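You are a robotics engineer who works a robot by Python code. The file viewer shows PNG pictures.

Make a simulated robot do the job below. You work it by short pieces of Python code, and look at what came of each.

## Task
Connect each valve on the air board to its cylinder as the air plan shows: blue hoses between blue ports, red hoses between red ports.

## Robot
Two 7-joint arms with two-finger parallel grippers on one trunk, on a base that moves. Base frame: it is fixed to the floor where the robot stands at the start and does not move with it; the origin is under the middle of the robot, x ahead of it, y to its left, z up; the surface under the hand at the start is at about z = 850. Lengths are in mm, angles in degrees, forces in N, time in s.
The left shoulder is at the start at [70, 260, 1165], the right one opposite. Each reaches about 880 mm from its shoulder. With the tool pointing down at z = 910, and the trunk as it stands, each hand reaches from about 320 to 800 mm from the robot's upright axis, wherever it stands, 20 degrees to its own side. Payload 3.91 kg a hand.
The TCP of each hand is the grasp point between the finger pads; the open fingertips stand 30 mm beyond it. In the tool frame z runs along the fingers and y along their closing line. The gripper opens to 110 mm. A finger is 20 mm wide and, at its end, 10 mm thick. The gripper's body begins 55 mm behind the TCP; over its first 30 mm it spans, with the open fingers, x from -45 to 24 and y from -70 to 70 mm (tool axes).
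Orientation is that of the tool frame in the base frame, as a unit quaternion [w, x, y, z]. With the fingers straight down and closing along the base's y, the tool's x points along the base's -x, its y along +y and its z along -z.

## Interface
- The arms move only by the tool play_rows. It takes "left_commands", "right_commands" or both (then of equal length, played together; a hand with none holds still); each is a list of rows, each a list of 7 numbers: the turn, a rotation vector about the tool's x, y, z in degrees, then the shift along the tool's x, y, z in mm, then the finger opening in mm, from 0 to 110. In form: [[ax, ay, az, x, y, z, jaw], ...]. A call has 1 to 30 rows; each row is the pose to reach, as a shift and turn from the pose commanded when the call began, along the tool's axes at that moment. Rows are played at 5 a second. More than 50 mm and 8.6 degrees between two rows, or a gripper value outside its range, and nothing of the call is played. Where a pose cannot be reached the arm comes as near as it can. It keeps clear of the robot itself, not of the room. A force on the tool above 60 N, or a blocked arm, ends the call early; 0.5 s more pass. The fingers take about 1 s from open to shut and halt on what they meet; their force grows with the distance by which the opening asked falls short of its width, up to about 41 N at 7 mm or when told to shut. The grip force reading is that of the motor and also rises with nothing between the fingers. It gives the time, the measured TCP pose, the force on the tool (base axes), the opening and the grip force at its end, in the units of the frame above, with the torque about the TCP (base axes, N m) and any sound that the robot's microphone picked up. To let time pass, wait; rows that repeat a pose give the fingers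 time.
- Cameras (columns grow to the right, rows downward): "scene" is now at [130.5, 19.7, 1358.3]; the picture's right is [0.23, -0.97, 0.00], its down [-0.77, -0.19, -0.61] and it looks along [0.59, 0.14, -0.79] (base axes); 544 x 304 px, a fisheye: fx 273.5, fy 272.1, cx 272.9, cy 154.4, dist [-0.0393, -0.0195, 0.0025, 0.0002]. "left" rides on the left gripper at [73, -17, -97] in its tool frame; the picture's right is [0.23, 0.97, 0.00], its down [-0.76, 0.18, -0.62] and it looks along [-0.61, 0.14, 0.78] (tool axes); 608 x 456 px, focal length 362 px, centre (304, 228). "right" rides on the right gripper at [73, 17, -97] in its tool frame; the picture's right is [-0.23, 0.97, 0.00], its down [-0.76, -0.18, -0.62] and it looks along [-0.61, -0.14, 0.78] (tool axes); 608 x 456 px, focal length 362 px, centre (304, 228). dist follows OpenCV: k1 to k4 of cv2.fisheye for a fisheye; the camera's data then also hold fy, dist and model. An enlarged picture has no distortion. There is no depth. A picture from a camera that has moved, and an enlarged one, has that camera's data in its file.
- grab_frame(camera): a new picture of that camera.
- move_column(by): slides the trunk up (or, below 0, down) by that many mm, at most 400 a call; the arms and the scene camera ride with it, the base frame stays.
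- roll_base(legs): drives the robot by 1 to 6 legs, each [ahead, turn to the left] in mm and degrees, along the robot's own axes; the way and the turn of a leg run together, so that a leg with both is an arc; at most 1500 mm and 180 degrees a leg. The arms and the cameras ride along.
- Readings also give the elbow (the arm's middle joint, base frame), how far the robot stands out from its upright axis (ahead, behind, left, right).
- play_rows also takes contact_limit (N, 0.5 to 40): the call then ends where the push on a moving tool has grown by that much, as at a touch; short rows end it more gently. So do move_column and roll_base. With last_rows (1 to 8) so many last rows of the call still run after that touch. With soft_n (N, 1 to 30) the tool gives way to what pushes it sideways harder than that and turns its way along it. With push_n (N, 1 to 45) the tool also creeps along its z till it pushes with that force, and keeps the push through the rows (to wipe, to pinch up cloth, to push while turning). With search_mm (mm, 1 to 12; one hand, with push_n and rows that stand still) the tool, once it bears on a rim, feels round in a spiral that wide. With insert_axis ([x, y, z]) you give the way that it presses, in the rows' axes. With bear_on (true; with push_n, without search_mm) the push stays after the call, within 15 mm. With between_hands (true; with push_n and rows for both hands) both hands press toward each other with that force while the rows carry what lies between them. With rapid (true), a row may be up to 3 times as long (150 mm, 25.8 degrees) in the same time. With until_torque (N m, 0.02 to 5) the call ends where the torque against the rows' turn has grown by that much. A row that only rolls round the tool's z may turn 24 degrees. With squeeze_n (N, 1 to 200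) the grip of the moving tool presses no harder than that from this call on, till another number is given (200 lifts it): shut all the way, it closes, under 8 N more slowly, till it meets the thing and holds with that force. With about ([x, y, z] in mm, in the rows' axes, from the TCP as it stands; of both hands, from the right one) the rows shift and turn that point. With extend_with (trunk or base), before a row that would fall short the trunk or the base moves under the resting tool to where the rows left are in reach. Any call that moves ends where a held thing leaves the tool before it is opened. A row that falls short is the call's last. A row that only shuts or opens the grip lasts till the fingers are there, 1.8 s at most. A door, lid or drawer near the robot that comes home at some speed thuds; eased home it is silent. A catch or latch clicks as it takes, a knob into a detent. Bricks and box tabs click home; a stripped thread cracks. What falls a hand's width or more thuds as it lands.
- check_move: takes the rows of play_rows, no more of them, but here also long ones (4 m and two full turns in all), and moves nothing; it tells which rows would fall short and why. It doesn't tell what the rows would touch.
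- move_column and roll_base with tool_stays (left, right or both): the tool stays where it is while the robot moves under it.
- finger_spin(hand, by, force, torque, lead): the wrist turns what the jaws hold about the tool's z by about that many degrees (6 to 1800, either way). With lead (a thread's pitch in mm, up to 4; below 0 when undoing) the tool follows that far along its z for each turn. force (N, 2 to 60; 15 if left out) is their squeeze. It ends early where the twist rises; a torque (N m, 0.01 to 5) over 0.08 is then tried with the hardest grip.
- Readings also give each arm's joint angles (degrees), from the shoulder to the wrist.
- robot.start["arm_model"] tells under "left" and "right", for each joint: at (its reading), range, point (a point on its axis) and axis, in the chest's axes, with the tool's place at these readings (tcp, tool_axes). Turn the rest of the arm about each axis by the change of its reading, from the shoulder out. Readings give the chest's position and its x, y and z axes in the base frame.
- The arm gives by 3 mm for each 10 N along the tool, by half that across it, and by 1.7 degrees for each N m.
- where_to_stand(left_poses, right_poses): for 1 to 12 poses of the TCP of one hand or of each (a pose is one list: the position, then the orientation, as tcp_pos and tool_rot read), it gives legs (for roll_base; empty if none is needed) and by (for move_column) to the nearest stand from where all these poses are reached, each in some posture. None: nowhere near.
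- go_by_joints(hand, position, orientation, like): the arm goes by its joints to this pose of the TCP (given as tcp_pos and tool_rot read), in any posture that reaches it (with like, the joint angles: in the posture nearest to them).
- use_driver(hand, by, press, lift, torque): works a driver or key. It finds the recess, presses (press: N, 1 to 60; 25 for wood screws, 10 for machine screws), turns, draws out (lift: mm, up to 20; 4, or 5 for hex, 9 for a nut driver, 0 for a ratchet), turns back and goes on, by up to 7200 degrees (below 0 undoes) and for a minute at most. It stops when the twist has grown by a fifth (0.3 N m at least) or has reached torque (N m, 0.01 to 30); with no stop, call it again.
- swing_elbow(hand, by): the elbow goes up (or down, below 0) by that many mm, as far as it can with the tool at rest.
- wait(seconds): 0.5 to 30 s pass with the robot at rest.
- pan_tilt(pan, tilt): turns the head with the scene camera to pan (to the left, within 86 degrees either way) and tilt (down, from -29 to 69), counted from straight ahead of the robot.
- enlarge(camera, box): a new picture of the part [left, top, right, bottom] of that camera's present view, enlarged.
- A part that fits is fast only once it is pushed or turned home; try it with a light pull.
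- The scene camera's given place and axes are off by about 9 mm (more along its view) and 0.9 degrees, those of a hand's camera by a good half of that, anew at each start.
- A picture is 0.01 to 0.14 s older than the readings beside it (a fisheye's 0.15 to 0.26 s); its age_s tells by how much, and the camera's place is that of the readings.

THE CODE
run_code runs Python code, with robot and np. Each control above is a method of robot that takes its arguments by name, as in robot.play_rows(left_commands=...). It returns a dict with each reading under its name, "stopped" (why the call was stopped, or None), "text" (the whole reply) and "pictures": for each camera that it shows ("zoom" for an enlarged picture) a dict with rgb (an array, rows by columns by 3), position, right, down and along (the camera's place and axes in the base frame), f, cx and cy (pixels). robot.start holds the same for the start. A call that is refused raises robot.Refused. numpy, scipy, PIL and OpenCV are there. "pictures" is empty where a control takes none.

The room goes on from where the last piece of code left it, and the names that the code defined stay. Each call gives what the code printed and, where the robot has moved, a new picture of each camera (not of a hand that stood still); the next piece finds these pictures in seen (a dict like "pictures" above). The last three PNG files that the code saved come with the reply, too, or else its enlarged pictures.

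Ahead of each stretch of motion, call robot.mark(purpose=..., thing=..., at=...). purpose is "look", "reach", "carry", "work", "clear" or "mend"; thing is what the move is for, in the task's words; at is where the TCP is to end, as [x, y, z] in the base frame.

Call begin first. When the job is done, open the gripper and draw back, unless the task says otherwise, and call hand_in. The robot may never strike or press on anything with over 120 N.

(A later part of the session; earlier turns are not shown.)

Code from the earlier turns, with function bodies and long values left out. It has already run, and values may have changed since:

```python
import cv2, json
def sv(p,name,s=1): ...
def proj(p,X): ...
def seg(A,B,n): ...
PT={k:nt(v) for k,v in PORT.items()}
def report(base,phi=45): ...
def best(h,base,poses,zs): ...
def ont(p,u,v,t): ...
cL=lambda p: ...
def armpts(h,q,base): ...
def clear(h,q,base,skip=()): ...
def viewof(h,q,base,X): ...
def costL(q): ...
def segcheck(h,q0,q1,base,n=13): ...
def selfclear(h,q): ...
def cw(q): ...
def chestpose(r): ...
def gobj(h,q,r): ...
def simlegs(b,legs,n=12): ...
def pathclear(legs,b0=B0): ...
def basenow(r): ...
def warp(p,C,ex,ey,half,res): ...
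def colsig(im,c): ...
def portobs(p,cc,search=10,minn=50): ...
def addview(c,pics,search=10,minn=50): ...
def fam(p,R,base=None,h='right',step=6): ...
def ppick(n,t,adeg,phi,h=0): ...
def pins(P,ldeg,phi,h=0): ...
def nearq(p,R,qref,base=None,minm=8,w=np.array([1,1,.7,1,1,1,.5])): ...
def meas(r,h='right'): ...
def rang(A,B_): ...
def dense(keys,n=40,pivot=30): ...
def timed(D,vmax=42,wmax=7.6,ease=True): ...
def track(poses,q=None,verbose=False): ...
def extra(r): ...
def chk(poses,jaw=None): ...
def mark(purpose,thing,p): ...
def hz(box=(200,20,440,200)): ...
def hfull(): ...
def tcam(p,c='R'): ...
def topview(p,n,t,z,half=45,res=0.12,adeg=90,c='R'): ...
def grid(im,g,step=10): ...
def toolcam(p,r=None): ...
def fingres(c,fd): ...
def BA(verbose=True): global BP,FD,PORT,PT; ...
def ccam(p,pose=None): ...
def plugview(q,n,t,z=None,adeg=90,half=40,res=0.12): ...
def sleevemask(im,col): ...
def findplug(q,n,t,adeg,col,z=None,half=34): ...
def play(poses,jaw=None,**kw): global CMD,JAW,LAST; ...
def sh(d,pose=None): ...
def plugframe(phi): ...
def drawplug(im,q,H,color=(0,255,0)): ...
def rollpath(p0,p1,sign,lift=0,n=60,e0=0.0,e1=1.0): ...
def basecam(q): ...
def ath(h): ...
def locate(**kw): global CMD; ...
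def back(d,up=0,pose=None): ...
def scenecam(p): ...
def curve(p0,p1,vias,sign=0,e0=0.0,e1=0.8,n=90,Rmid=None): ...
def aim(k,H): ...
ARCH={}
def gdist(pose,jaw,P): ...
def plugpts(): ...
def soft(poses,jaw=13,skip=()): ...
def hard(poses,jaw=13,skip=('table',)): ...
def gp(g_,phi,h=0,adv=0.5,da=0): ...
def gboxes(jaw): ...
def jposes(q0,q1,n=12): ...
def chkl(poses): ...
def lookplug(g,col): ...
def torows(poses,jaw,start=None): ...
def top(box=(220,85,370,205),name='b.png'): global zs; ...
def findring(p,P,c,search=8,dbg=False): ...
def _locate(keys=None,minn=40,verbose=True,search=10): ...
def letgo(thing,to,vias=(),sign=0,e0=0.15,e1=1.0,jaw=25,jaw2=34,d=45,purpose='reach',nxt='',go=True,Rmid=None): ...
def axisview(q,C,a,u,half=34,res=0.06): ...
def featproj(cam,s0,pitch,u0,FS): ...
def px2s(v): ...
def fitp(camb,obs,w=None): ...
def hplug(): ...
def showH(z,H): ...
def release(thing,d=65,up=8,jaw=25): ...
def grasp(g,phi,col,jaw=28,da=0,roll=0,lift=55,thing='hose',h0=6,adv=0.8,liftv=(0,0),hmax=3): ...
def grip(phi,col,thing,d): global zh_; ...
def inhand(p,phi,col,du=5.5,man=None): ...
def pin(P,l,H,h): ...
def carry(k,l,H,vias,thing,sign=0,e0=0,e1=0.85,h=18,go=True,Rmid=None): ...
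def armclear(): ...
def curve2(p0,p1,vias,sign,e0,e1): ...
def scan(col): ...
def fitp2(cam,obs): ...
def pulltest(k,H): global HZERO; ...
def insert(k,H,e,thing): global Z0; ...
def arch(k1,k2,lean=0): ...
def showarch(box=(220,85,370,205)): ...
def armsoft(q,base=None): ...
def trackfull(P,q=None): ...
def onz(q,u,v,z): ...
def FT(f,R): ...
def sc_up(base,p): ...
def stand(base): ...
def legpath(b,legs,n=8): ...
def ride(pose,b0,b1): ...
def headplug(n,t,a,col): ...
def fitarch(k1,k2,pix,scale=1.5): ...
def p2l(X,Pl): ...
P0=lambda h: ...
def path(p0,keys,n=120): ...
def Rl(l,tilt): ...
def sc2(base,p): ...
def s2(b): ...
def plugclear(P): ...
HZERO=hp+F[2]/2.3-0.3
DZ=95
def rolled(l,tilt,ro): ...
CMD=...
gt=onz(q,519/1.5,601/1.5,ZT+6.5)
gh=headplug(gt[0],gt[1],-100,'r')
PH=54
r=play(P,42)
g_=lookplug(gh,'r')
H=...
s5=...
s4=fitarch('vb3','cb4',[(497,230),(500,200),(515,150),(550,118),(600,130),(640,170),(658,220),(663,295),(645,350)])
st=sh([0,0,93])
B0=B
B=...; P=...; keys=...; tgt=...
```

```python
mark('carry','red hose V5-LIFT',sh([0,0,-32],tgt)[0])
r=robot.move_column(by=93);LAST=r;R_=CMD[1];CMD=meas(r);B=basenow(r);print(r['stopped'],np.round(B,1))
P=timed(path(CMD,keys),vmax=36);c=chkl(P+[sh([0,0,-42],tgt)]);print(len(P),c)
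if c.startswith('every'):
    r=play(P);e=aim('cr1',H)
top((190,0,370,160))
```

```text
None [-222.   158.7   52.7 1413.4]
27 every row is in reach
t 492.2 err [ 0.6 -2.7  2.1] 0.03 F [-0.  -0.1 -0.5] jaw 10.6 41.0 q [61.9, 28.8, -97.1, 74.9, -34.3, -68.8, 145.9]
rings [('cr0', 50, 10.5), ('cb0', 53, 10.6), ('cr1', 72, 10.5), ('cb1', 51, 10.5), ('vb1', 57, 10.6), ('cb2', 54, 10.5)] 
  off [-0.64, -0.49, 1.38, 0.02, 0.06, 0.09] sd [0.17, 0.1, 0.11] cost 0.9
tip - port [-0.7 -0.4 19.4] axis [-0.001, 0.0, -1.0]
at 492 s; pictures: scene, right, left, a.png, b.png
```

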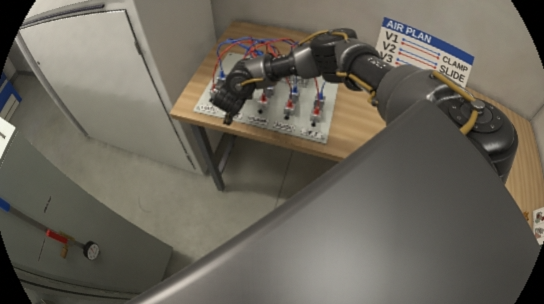

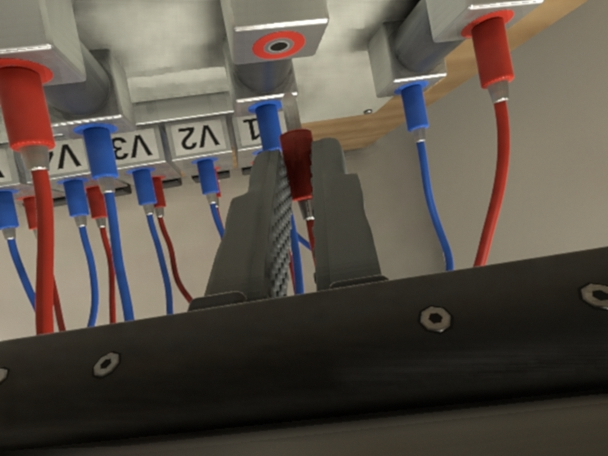

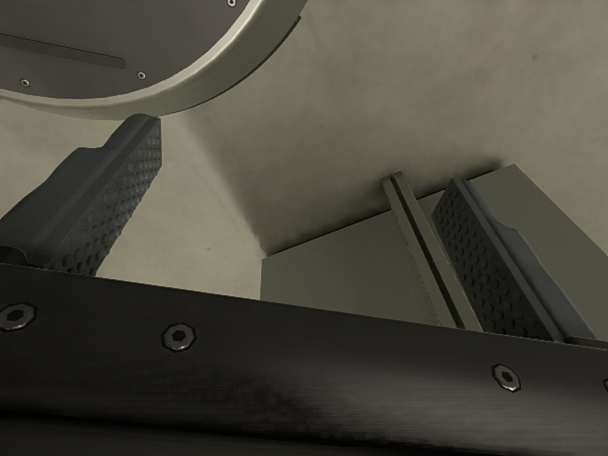

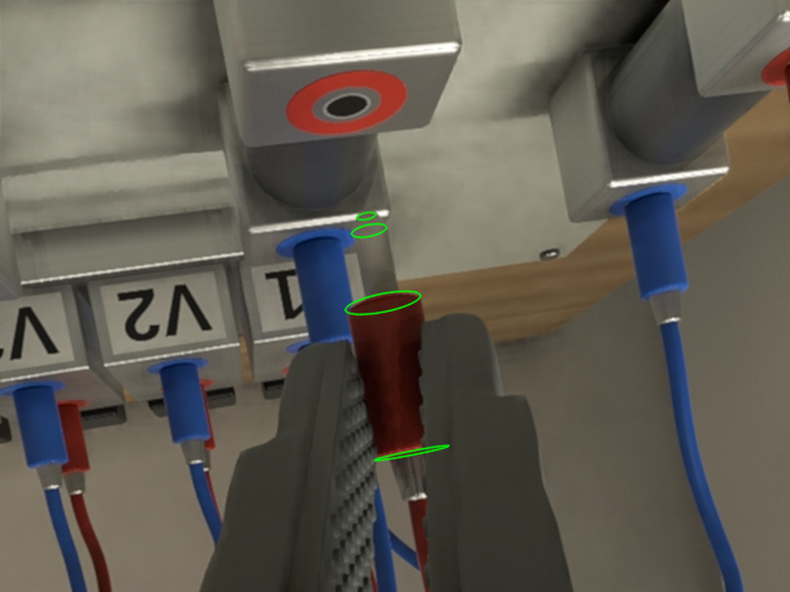

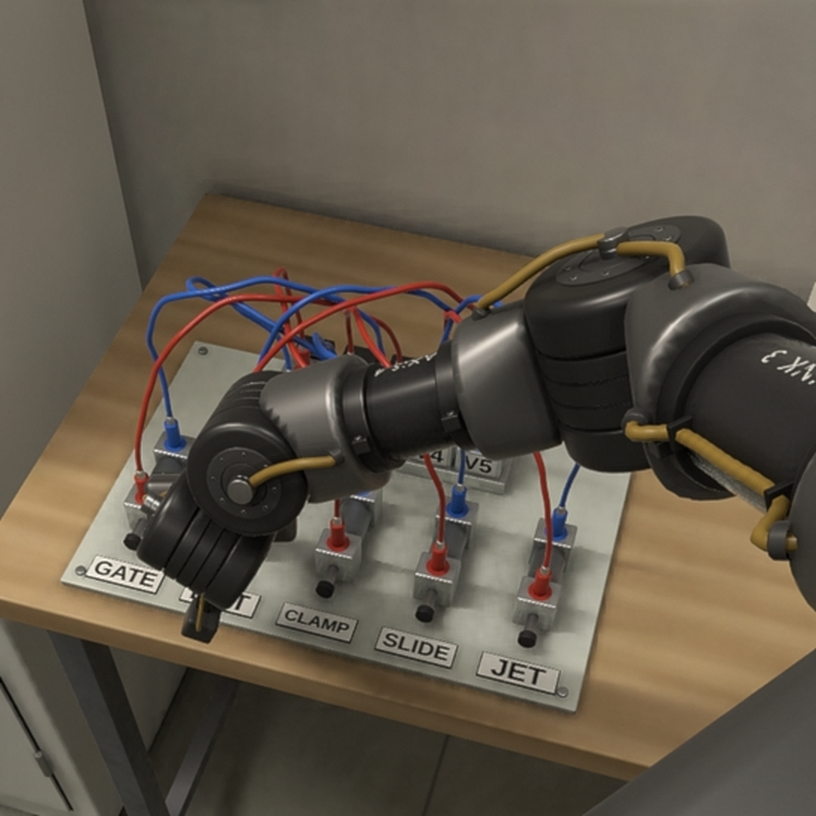

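```python
ok=insert('cr1',H,e,'red hose V5-LIFT');print(ok)
```

```text
t 493.1 err [ 1.4 -2.2  1.3] 0.12 F [ 0.8  0.2 -0.6] jaw 10.6 40.7 q [61.5, 27.6, -99.7, 72.1, -30.7, -67.3, 145.0]
at mouth [-0.3  0.3  3.9]
t 494.4 err [ 0.5 -2.3  3.8] 0.18 F [ 1.2 -2.1  2.4] jaw 10.6 40.8 q [61.1, 26.8, -101.0, 70.4, -28.9, -66.5, 144.6]
t 496.2 err [-0.5 -1.3  7.4] 0.67 F [ 1.2 -0.3  9.5] jaw 10.6 41.1 q [60.5, 25.8, -102.9, 68.2, -25.9, -65.8, 144.0]
   > heard: snap
depth -14.898816843270652
t 496.9 err [-0.2 -1.3  3.1] 0.3 F [0.7 1.7 3.8] jaw 10.6 41.1 q [60.5, 26.2, -102.4, 68.9, -26.3, -65.9, 144.0]
t 497.4 err [ 0.  -1.2  1.6] 0.13 F [-0.3  2.4 -0.6] jaw 10.6 41.3 q [60.5, 26.4, -102.2, 69.3, -26.6, -65.7, 143.9]
t 497.9 err [-0.4 -2.1  0.1] 0.25 F [-0.5  2.2 -4. ] jaw 10.6 41.0 q [60.5, 26.5, -102.0, 69.4, -26.7, -65.6, 143.8]
pull -4.0 tip - port [ -0.3  -0.2 -14.9]
True
at 498 s; pictures: scene, right, a.png
```

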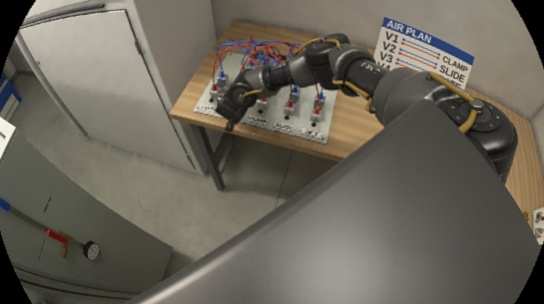

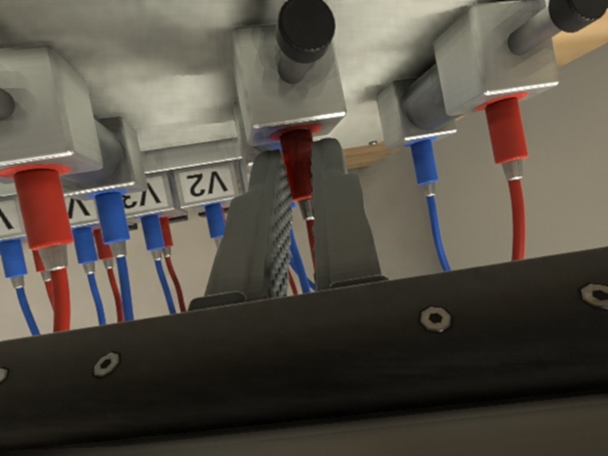

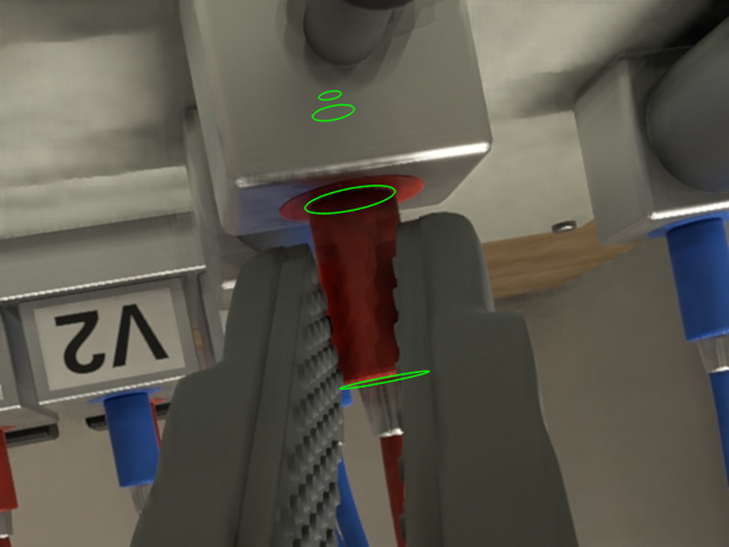

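```python
za=hz((0,130,130,270));sv(za,'a.png',1.3);zb=hz((440,60,570,200));sv(zb,'b.png',1.3)
ps=locate(verbose=False,search=12)
for nm,z_,k in (('c.png',za,'cr2'),):
    c_=ccam(z_,ps);im=z_['rgb'].copy();th=np.linspace(0,2*np.pi,60)
    for h_,r_,col in ((0,6.3,(0,255,0)),(26,6.3,(0,255,0)),(0,10.5,(255,255,0))):
        cv2.polylines(im,[(proj(c_,PT[k]+np.c_[r_*np.cos(th),r_*np.sin(th),np.full(60,h_)])*8).astype(np.int32)],True,col,1,cv2.LINE_AA,3)
    sv(im,nm,1.3)
```

```text
at 498 s; pictures: a.png, b.png, c.png
```

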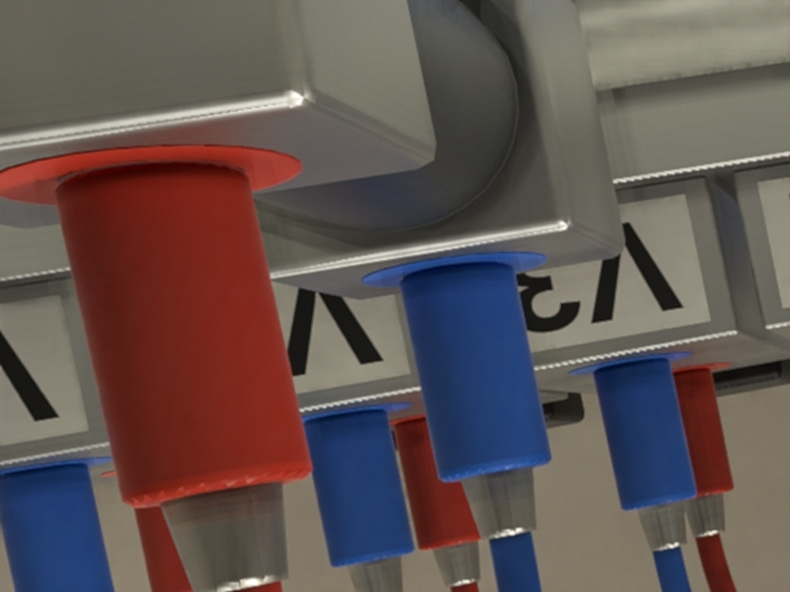

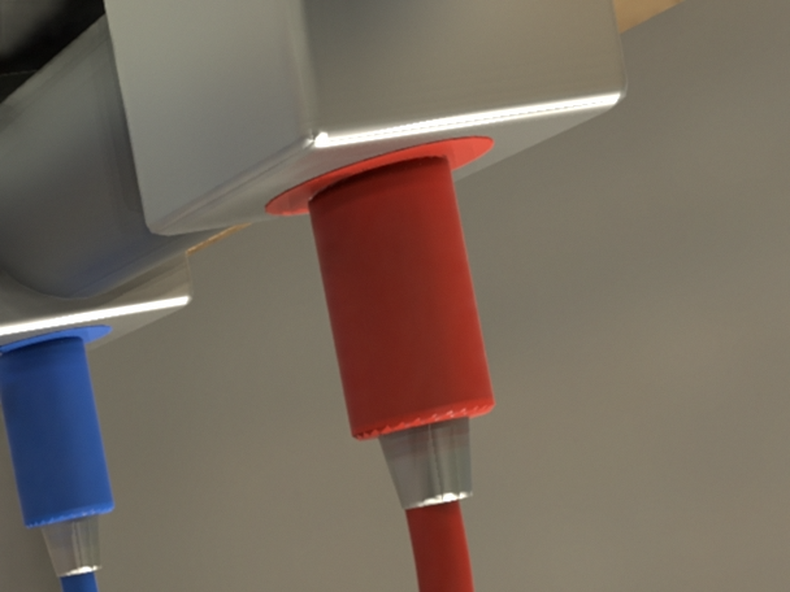

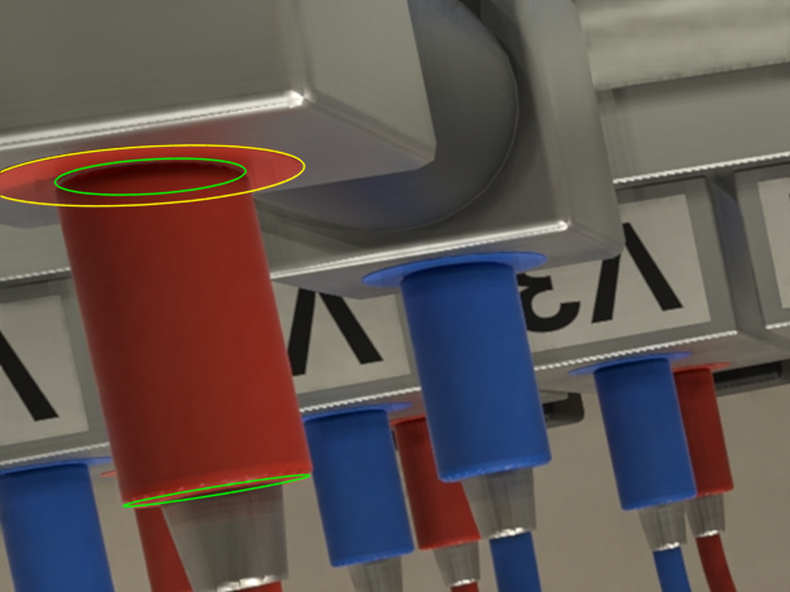

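```python
b0=back(45,0,ath(HZERO))
P=timed(path(b0,[((375,465,975),Rl(214,52)),((330,330,1010),Rl(240,48)),((310,170,1030),Rl(262,45))]));Q=[ath(HZERO),b0]+P;c=chkl(Q);print(len(P),c);soft(Q[2:],70);hard(Q[2:],70);trackfull(Q)
if c.startswith('every'):
    mark('clear','red hose V5-LIFT',P[-1][0])
    r=play([ath(HZERO)],24)
    R_=[back(10,0,ath(HZERO)),back(28,0,ath(HZERO)),b0]+P
    r=play(R_,np.r_[[25]*4,np.linspace(30,80,len(R_)-4)]);HALF=[]
    top((190,15,350,150),'a.png')
    sv(robot.enlarge(camera='scene',box=[195,30,275,125])['pictures']['zoom'],'b.png',1.6)
    sv(robot.enlarge(camera='scene',box=[255,35,345,135])['pictures']['zoom'],'c.png',1.6)
```

```text
12 every row is in reach
arches {} plugs (48, 'fing', 0)
hard (42, 'fing', 'cyl', 0)
row 10 no IK
row 11 no IK
row 13 no IK
  margin (4, 12) jump 132 clear (np.float64(2.5712096134244575), 'cyl', 0) soft (84, 0) end q [-62. 107. -23. 131.  43. -17.  60.]
t 498.7 err [ 1.9 -2.1  1.5] 0.17 F [0.1 0.8 0.3] jaw 23.6 0.0 q [60.4, 26.3, -102.1, 68.9, -26.4, -65.5, 143.7]
t 502.4 err [-0.7 -2.1  1.3] 0.22 F [ 0.4 -0.1  0.6] jaw 80.2 0.0 q [62.3, 98.2, -122.7, 131.6, 9.2, -13.1, 58.2]
at 502 s; pictures: scene, right, a.png, b.png, c.png
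```

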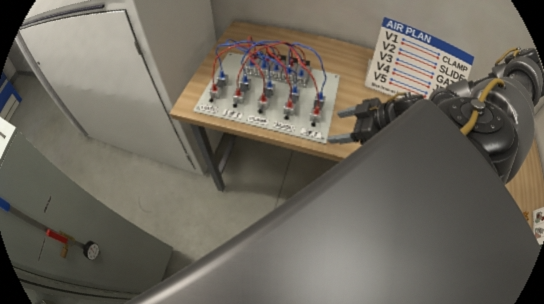

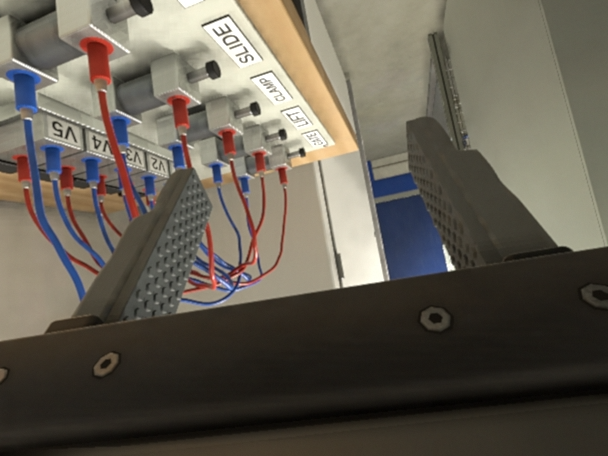

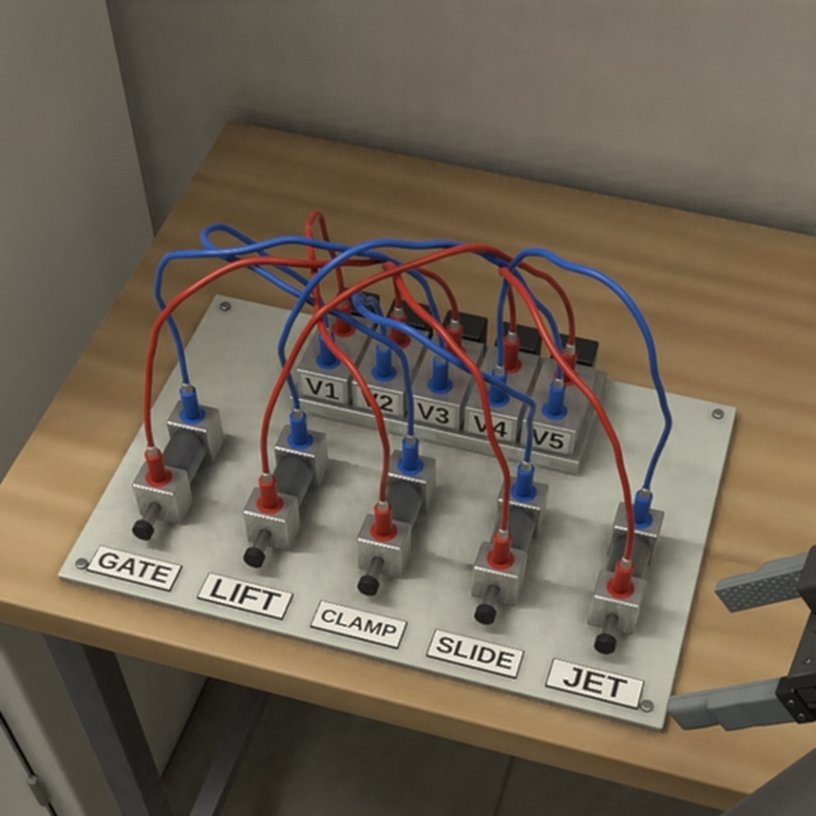

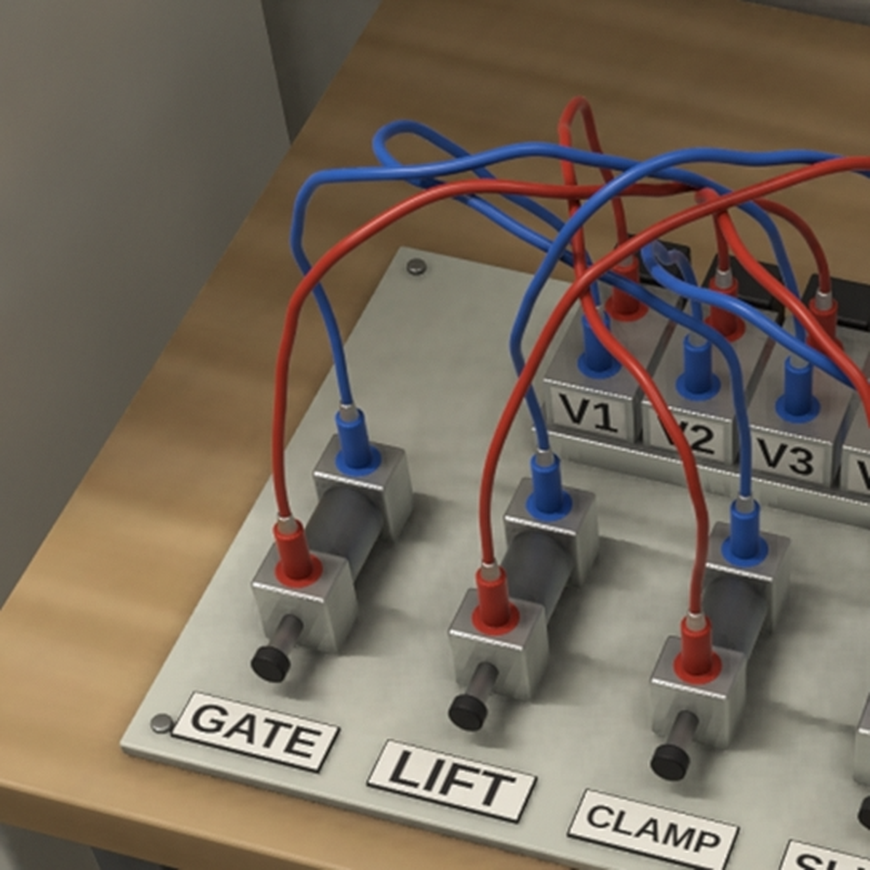

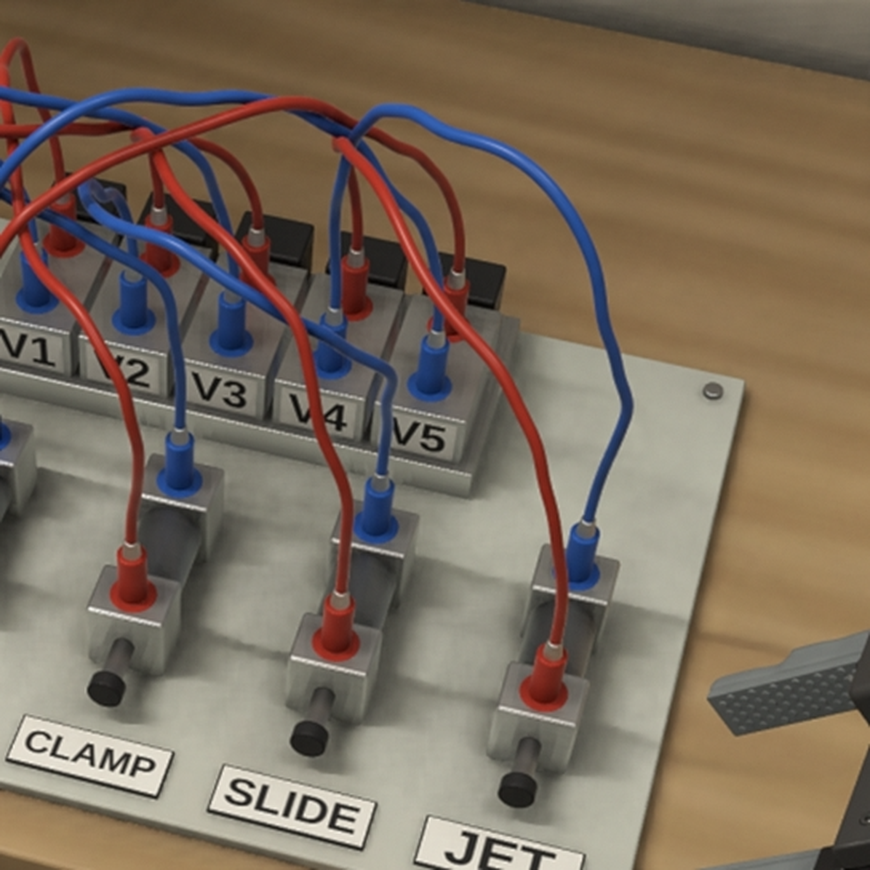

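```python
sv(robot.enlarge(camera='scene',box=[360,5,485,110])['pictures']['zoom'],'a.png',1.3)
sv(hz((0,20,200,220)),'b.png',1.6);sv(hz((140,80,320,215)),'c.png',1.6)
```

```text
at 502 s; pictures: a.png, b.png, c.png
```

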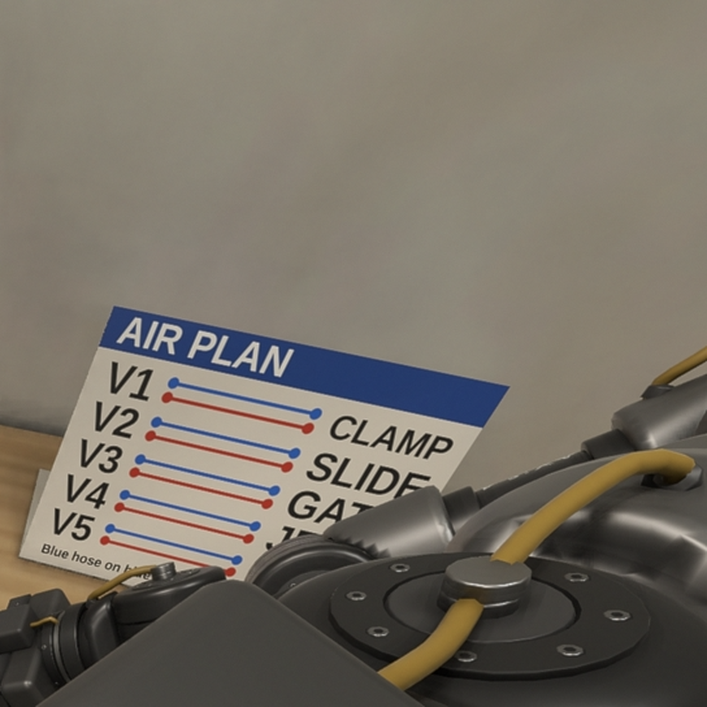

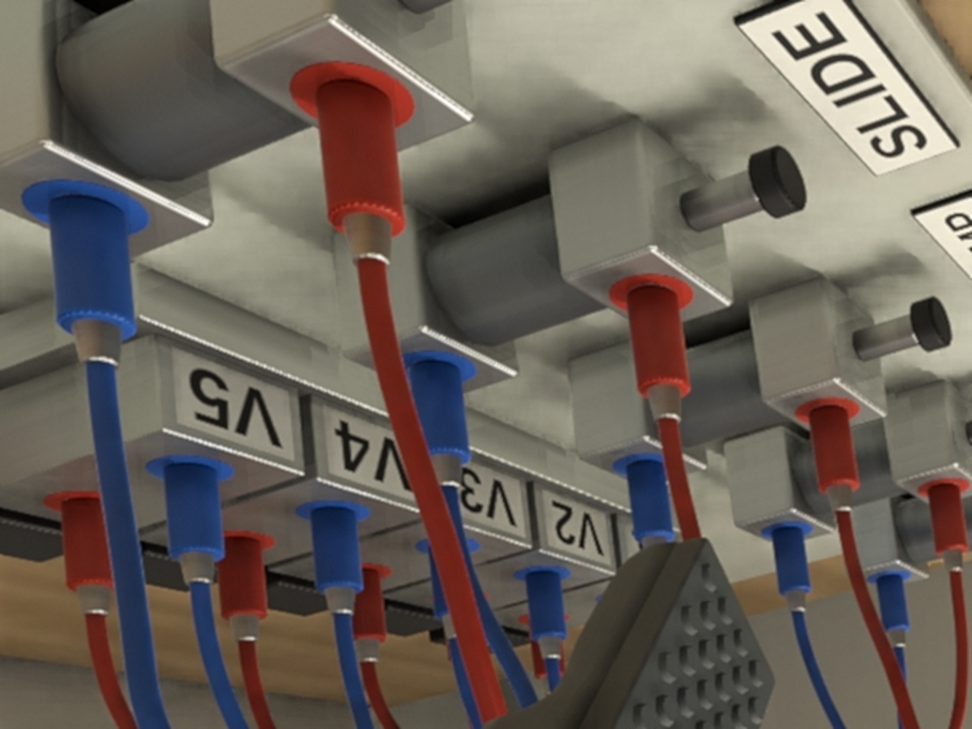

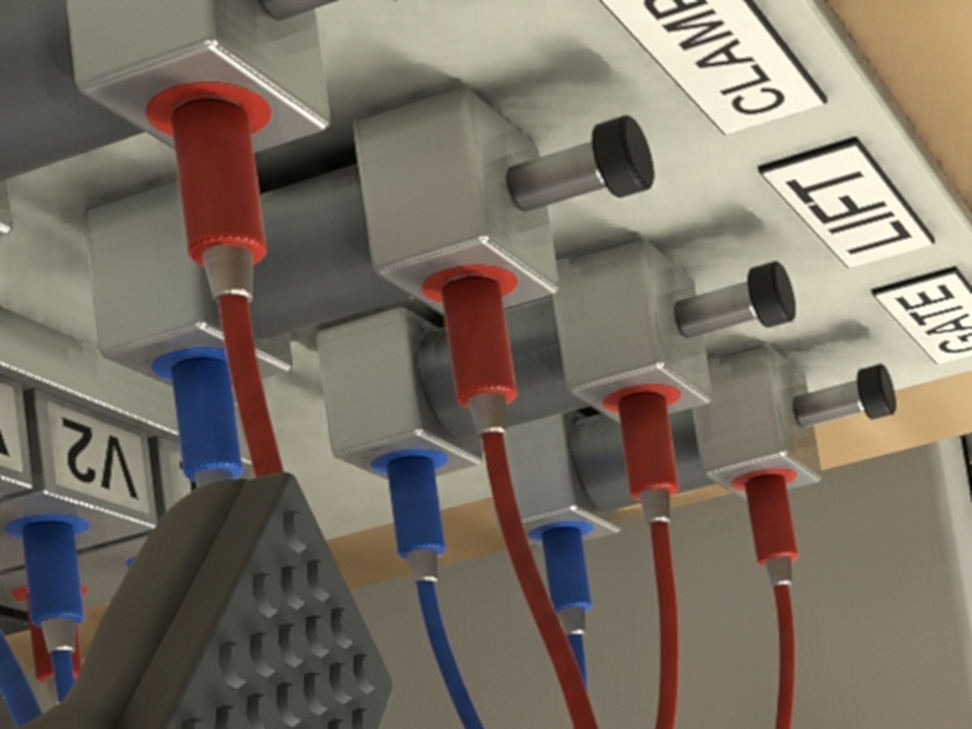

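Request:
hand_in()

```text
Handed in.
```

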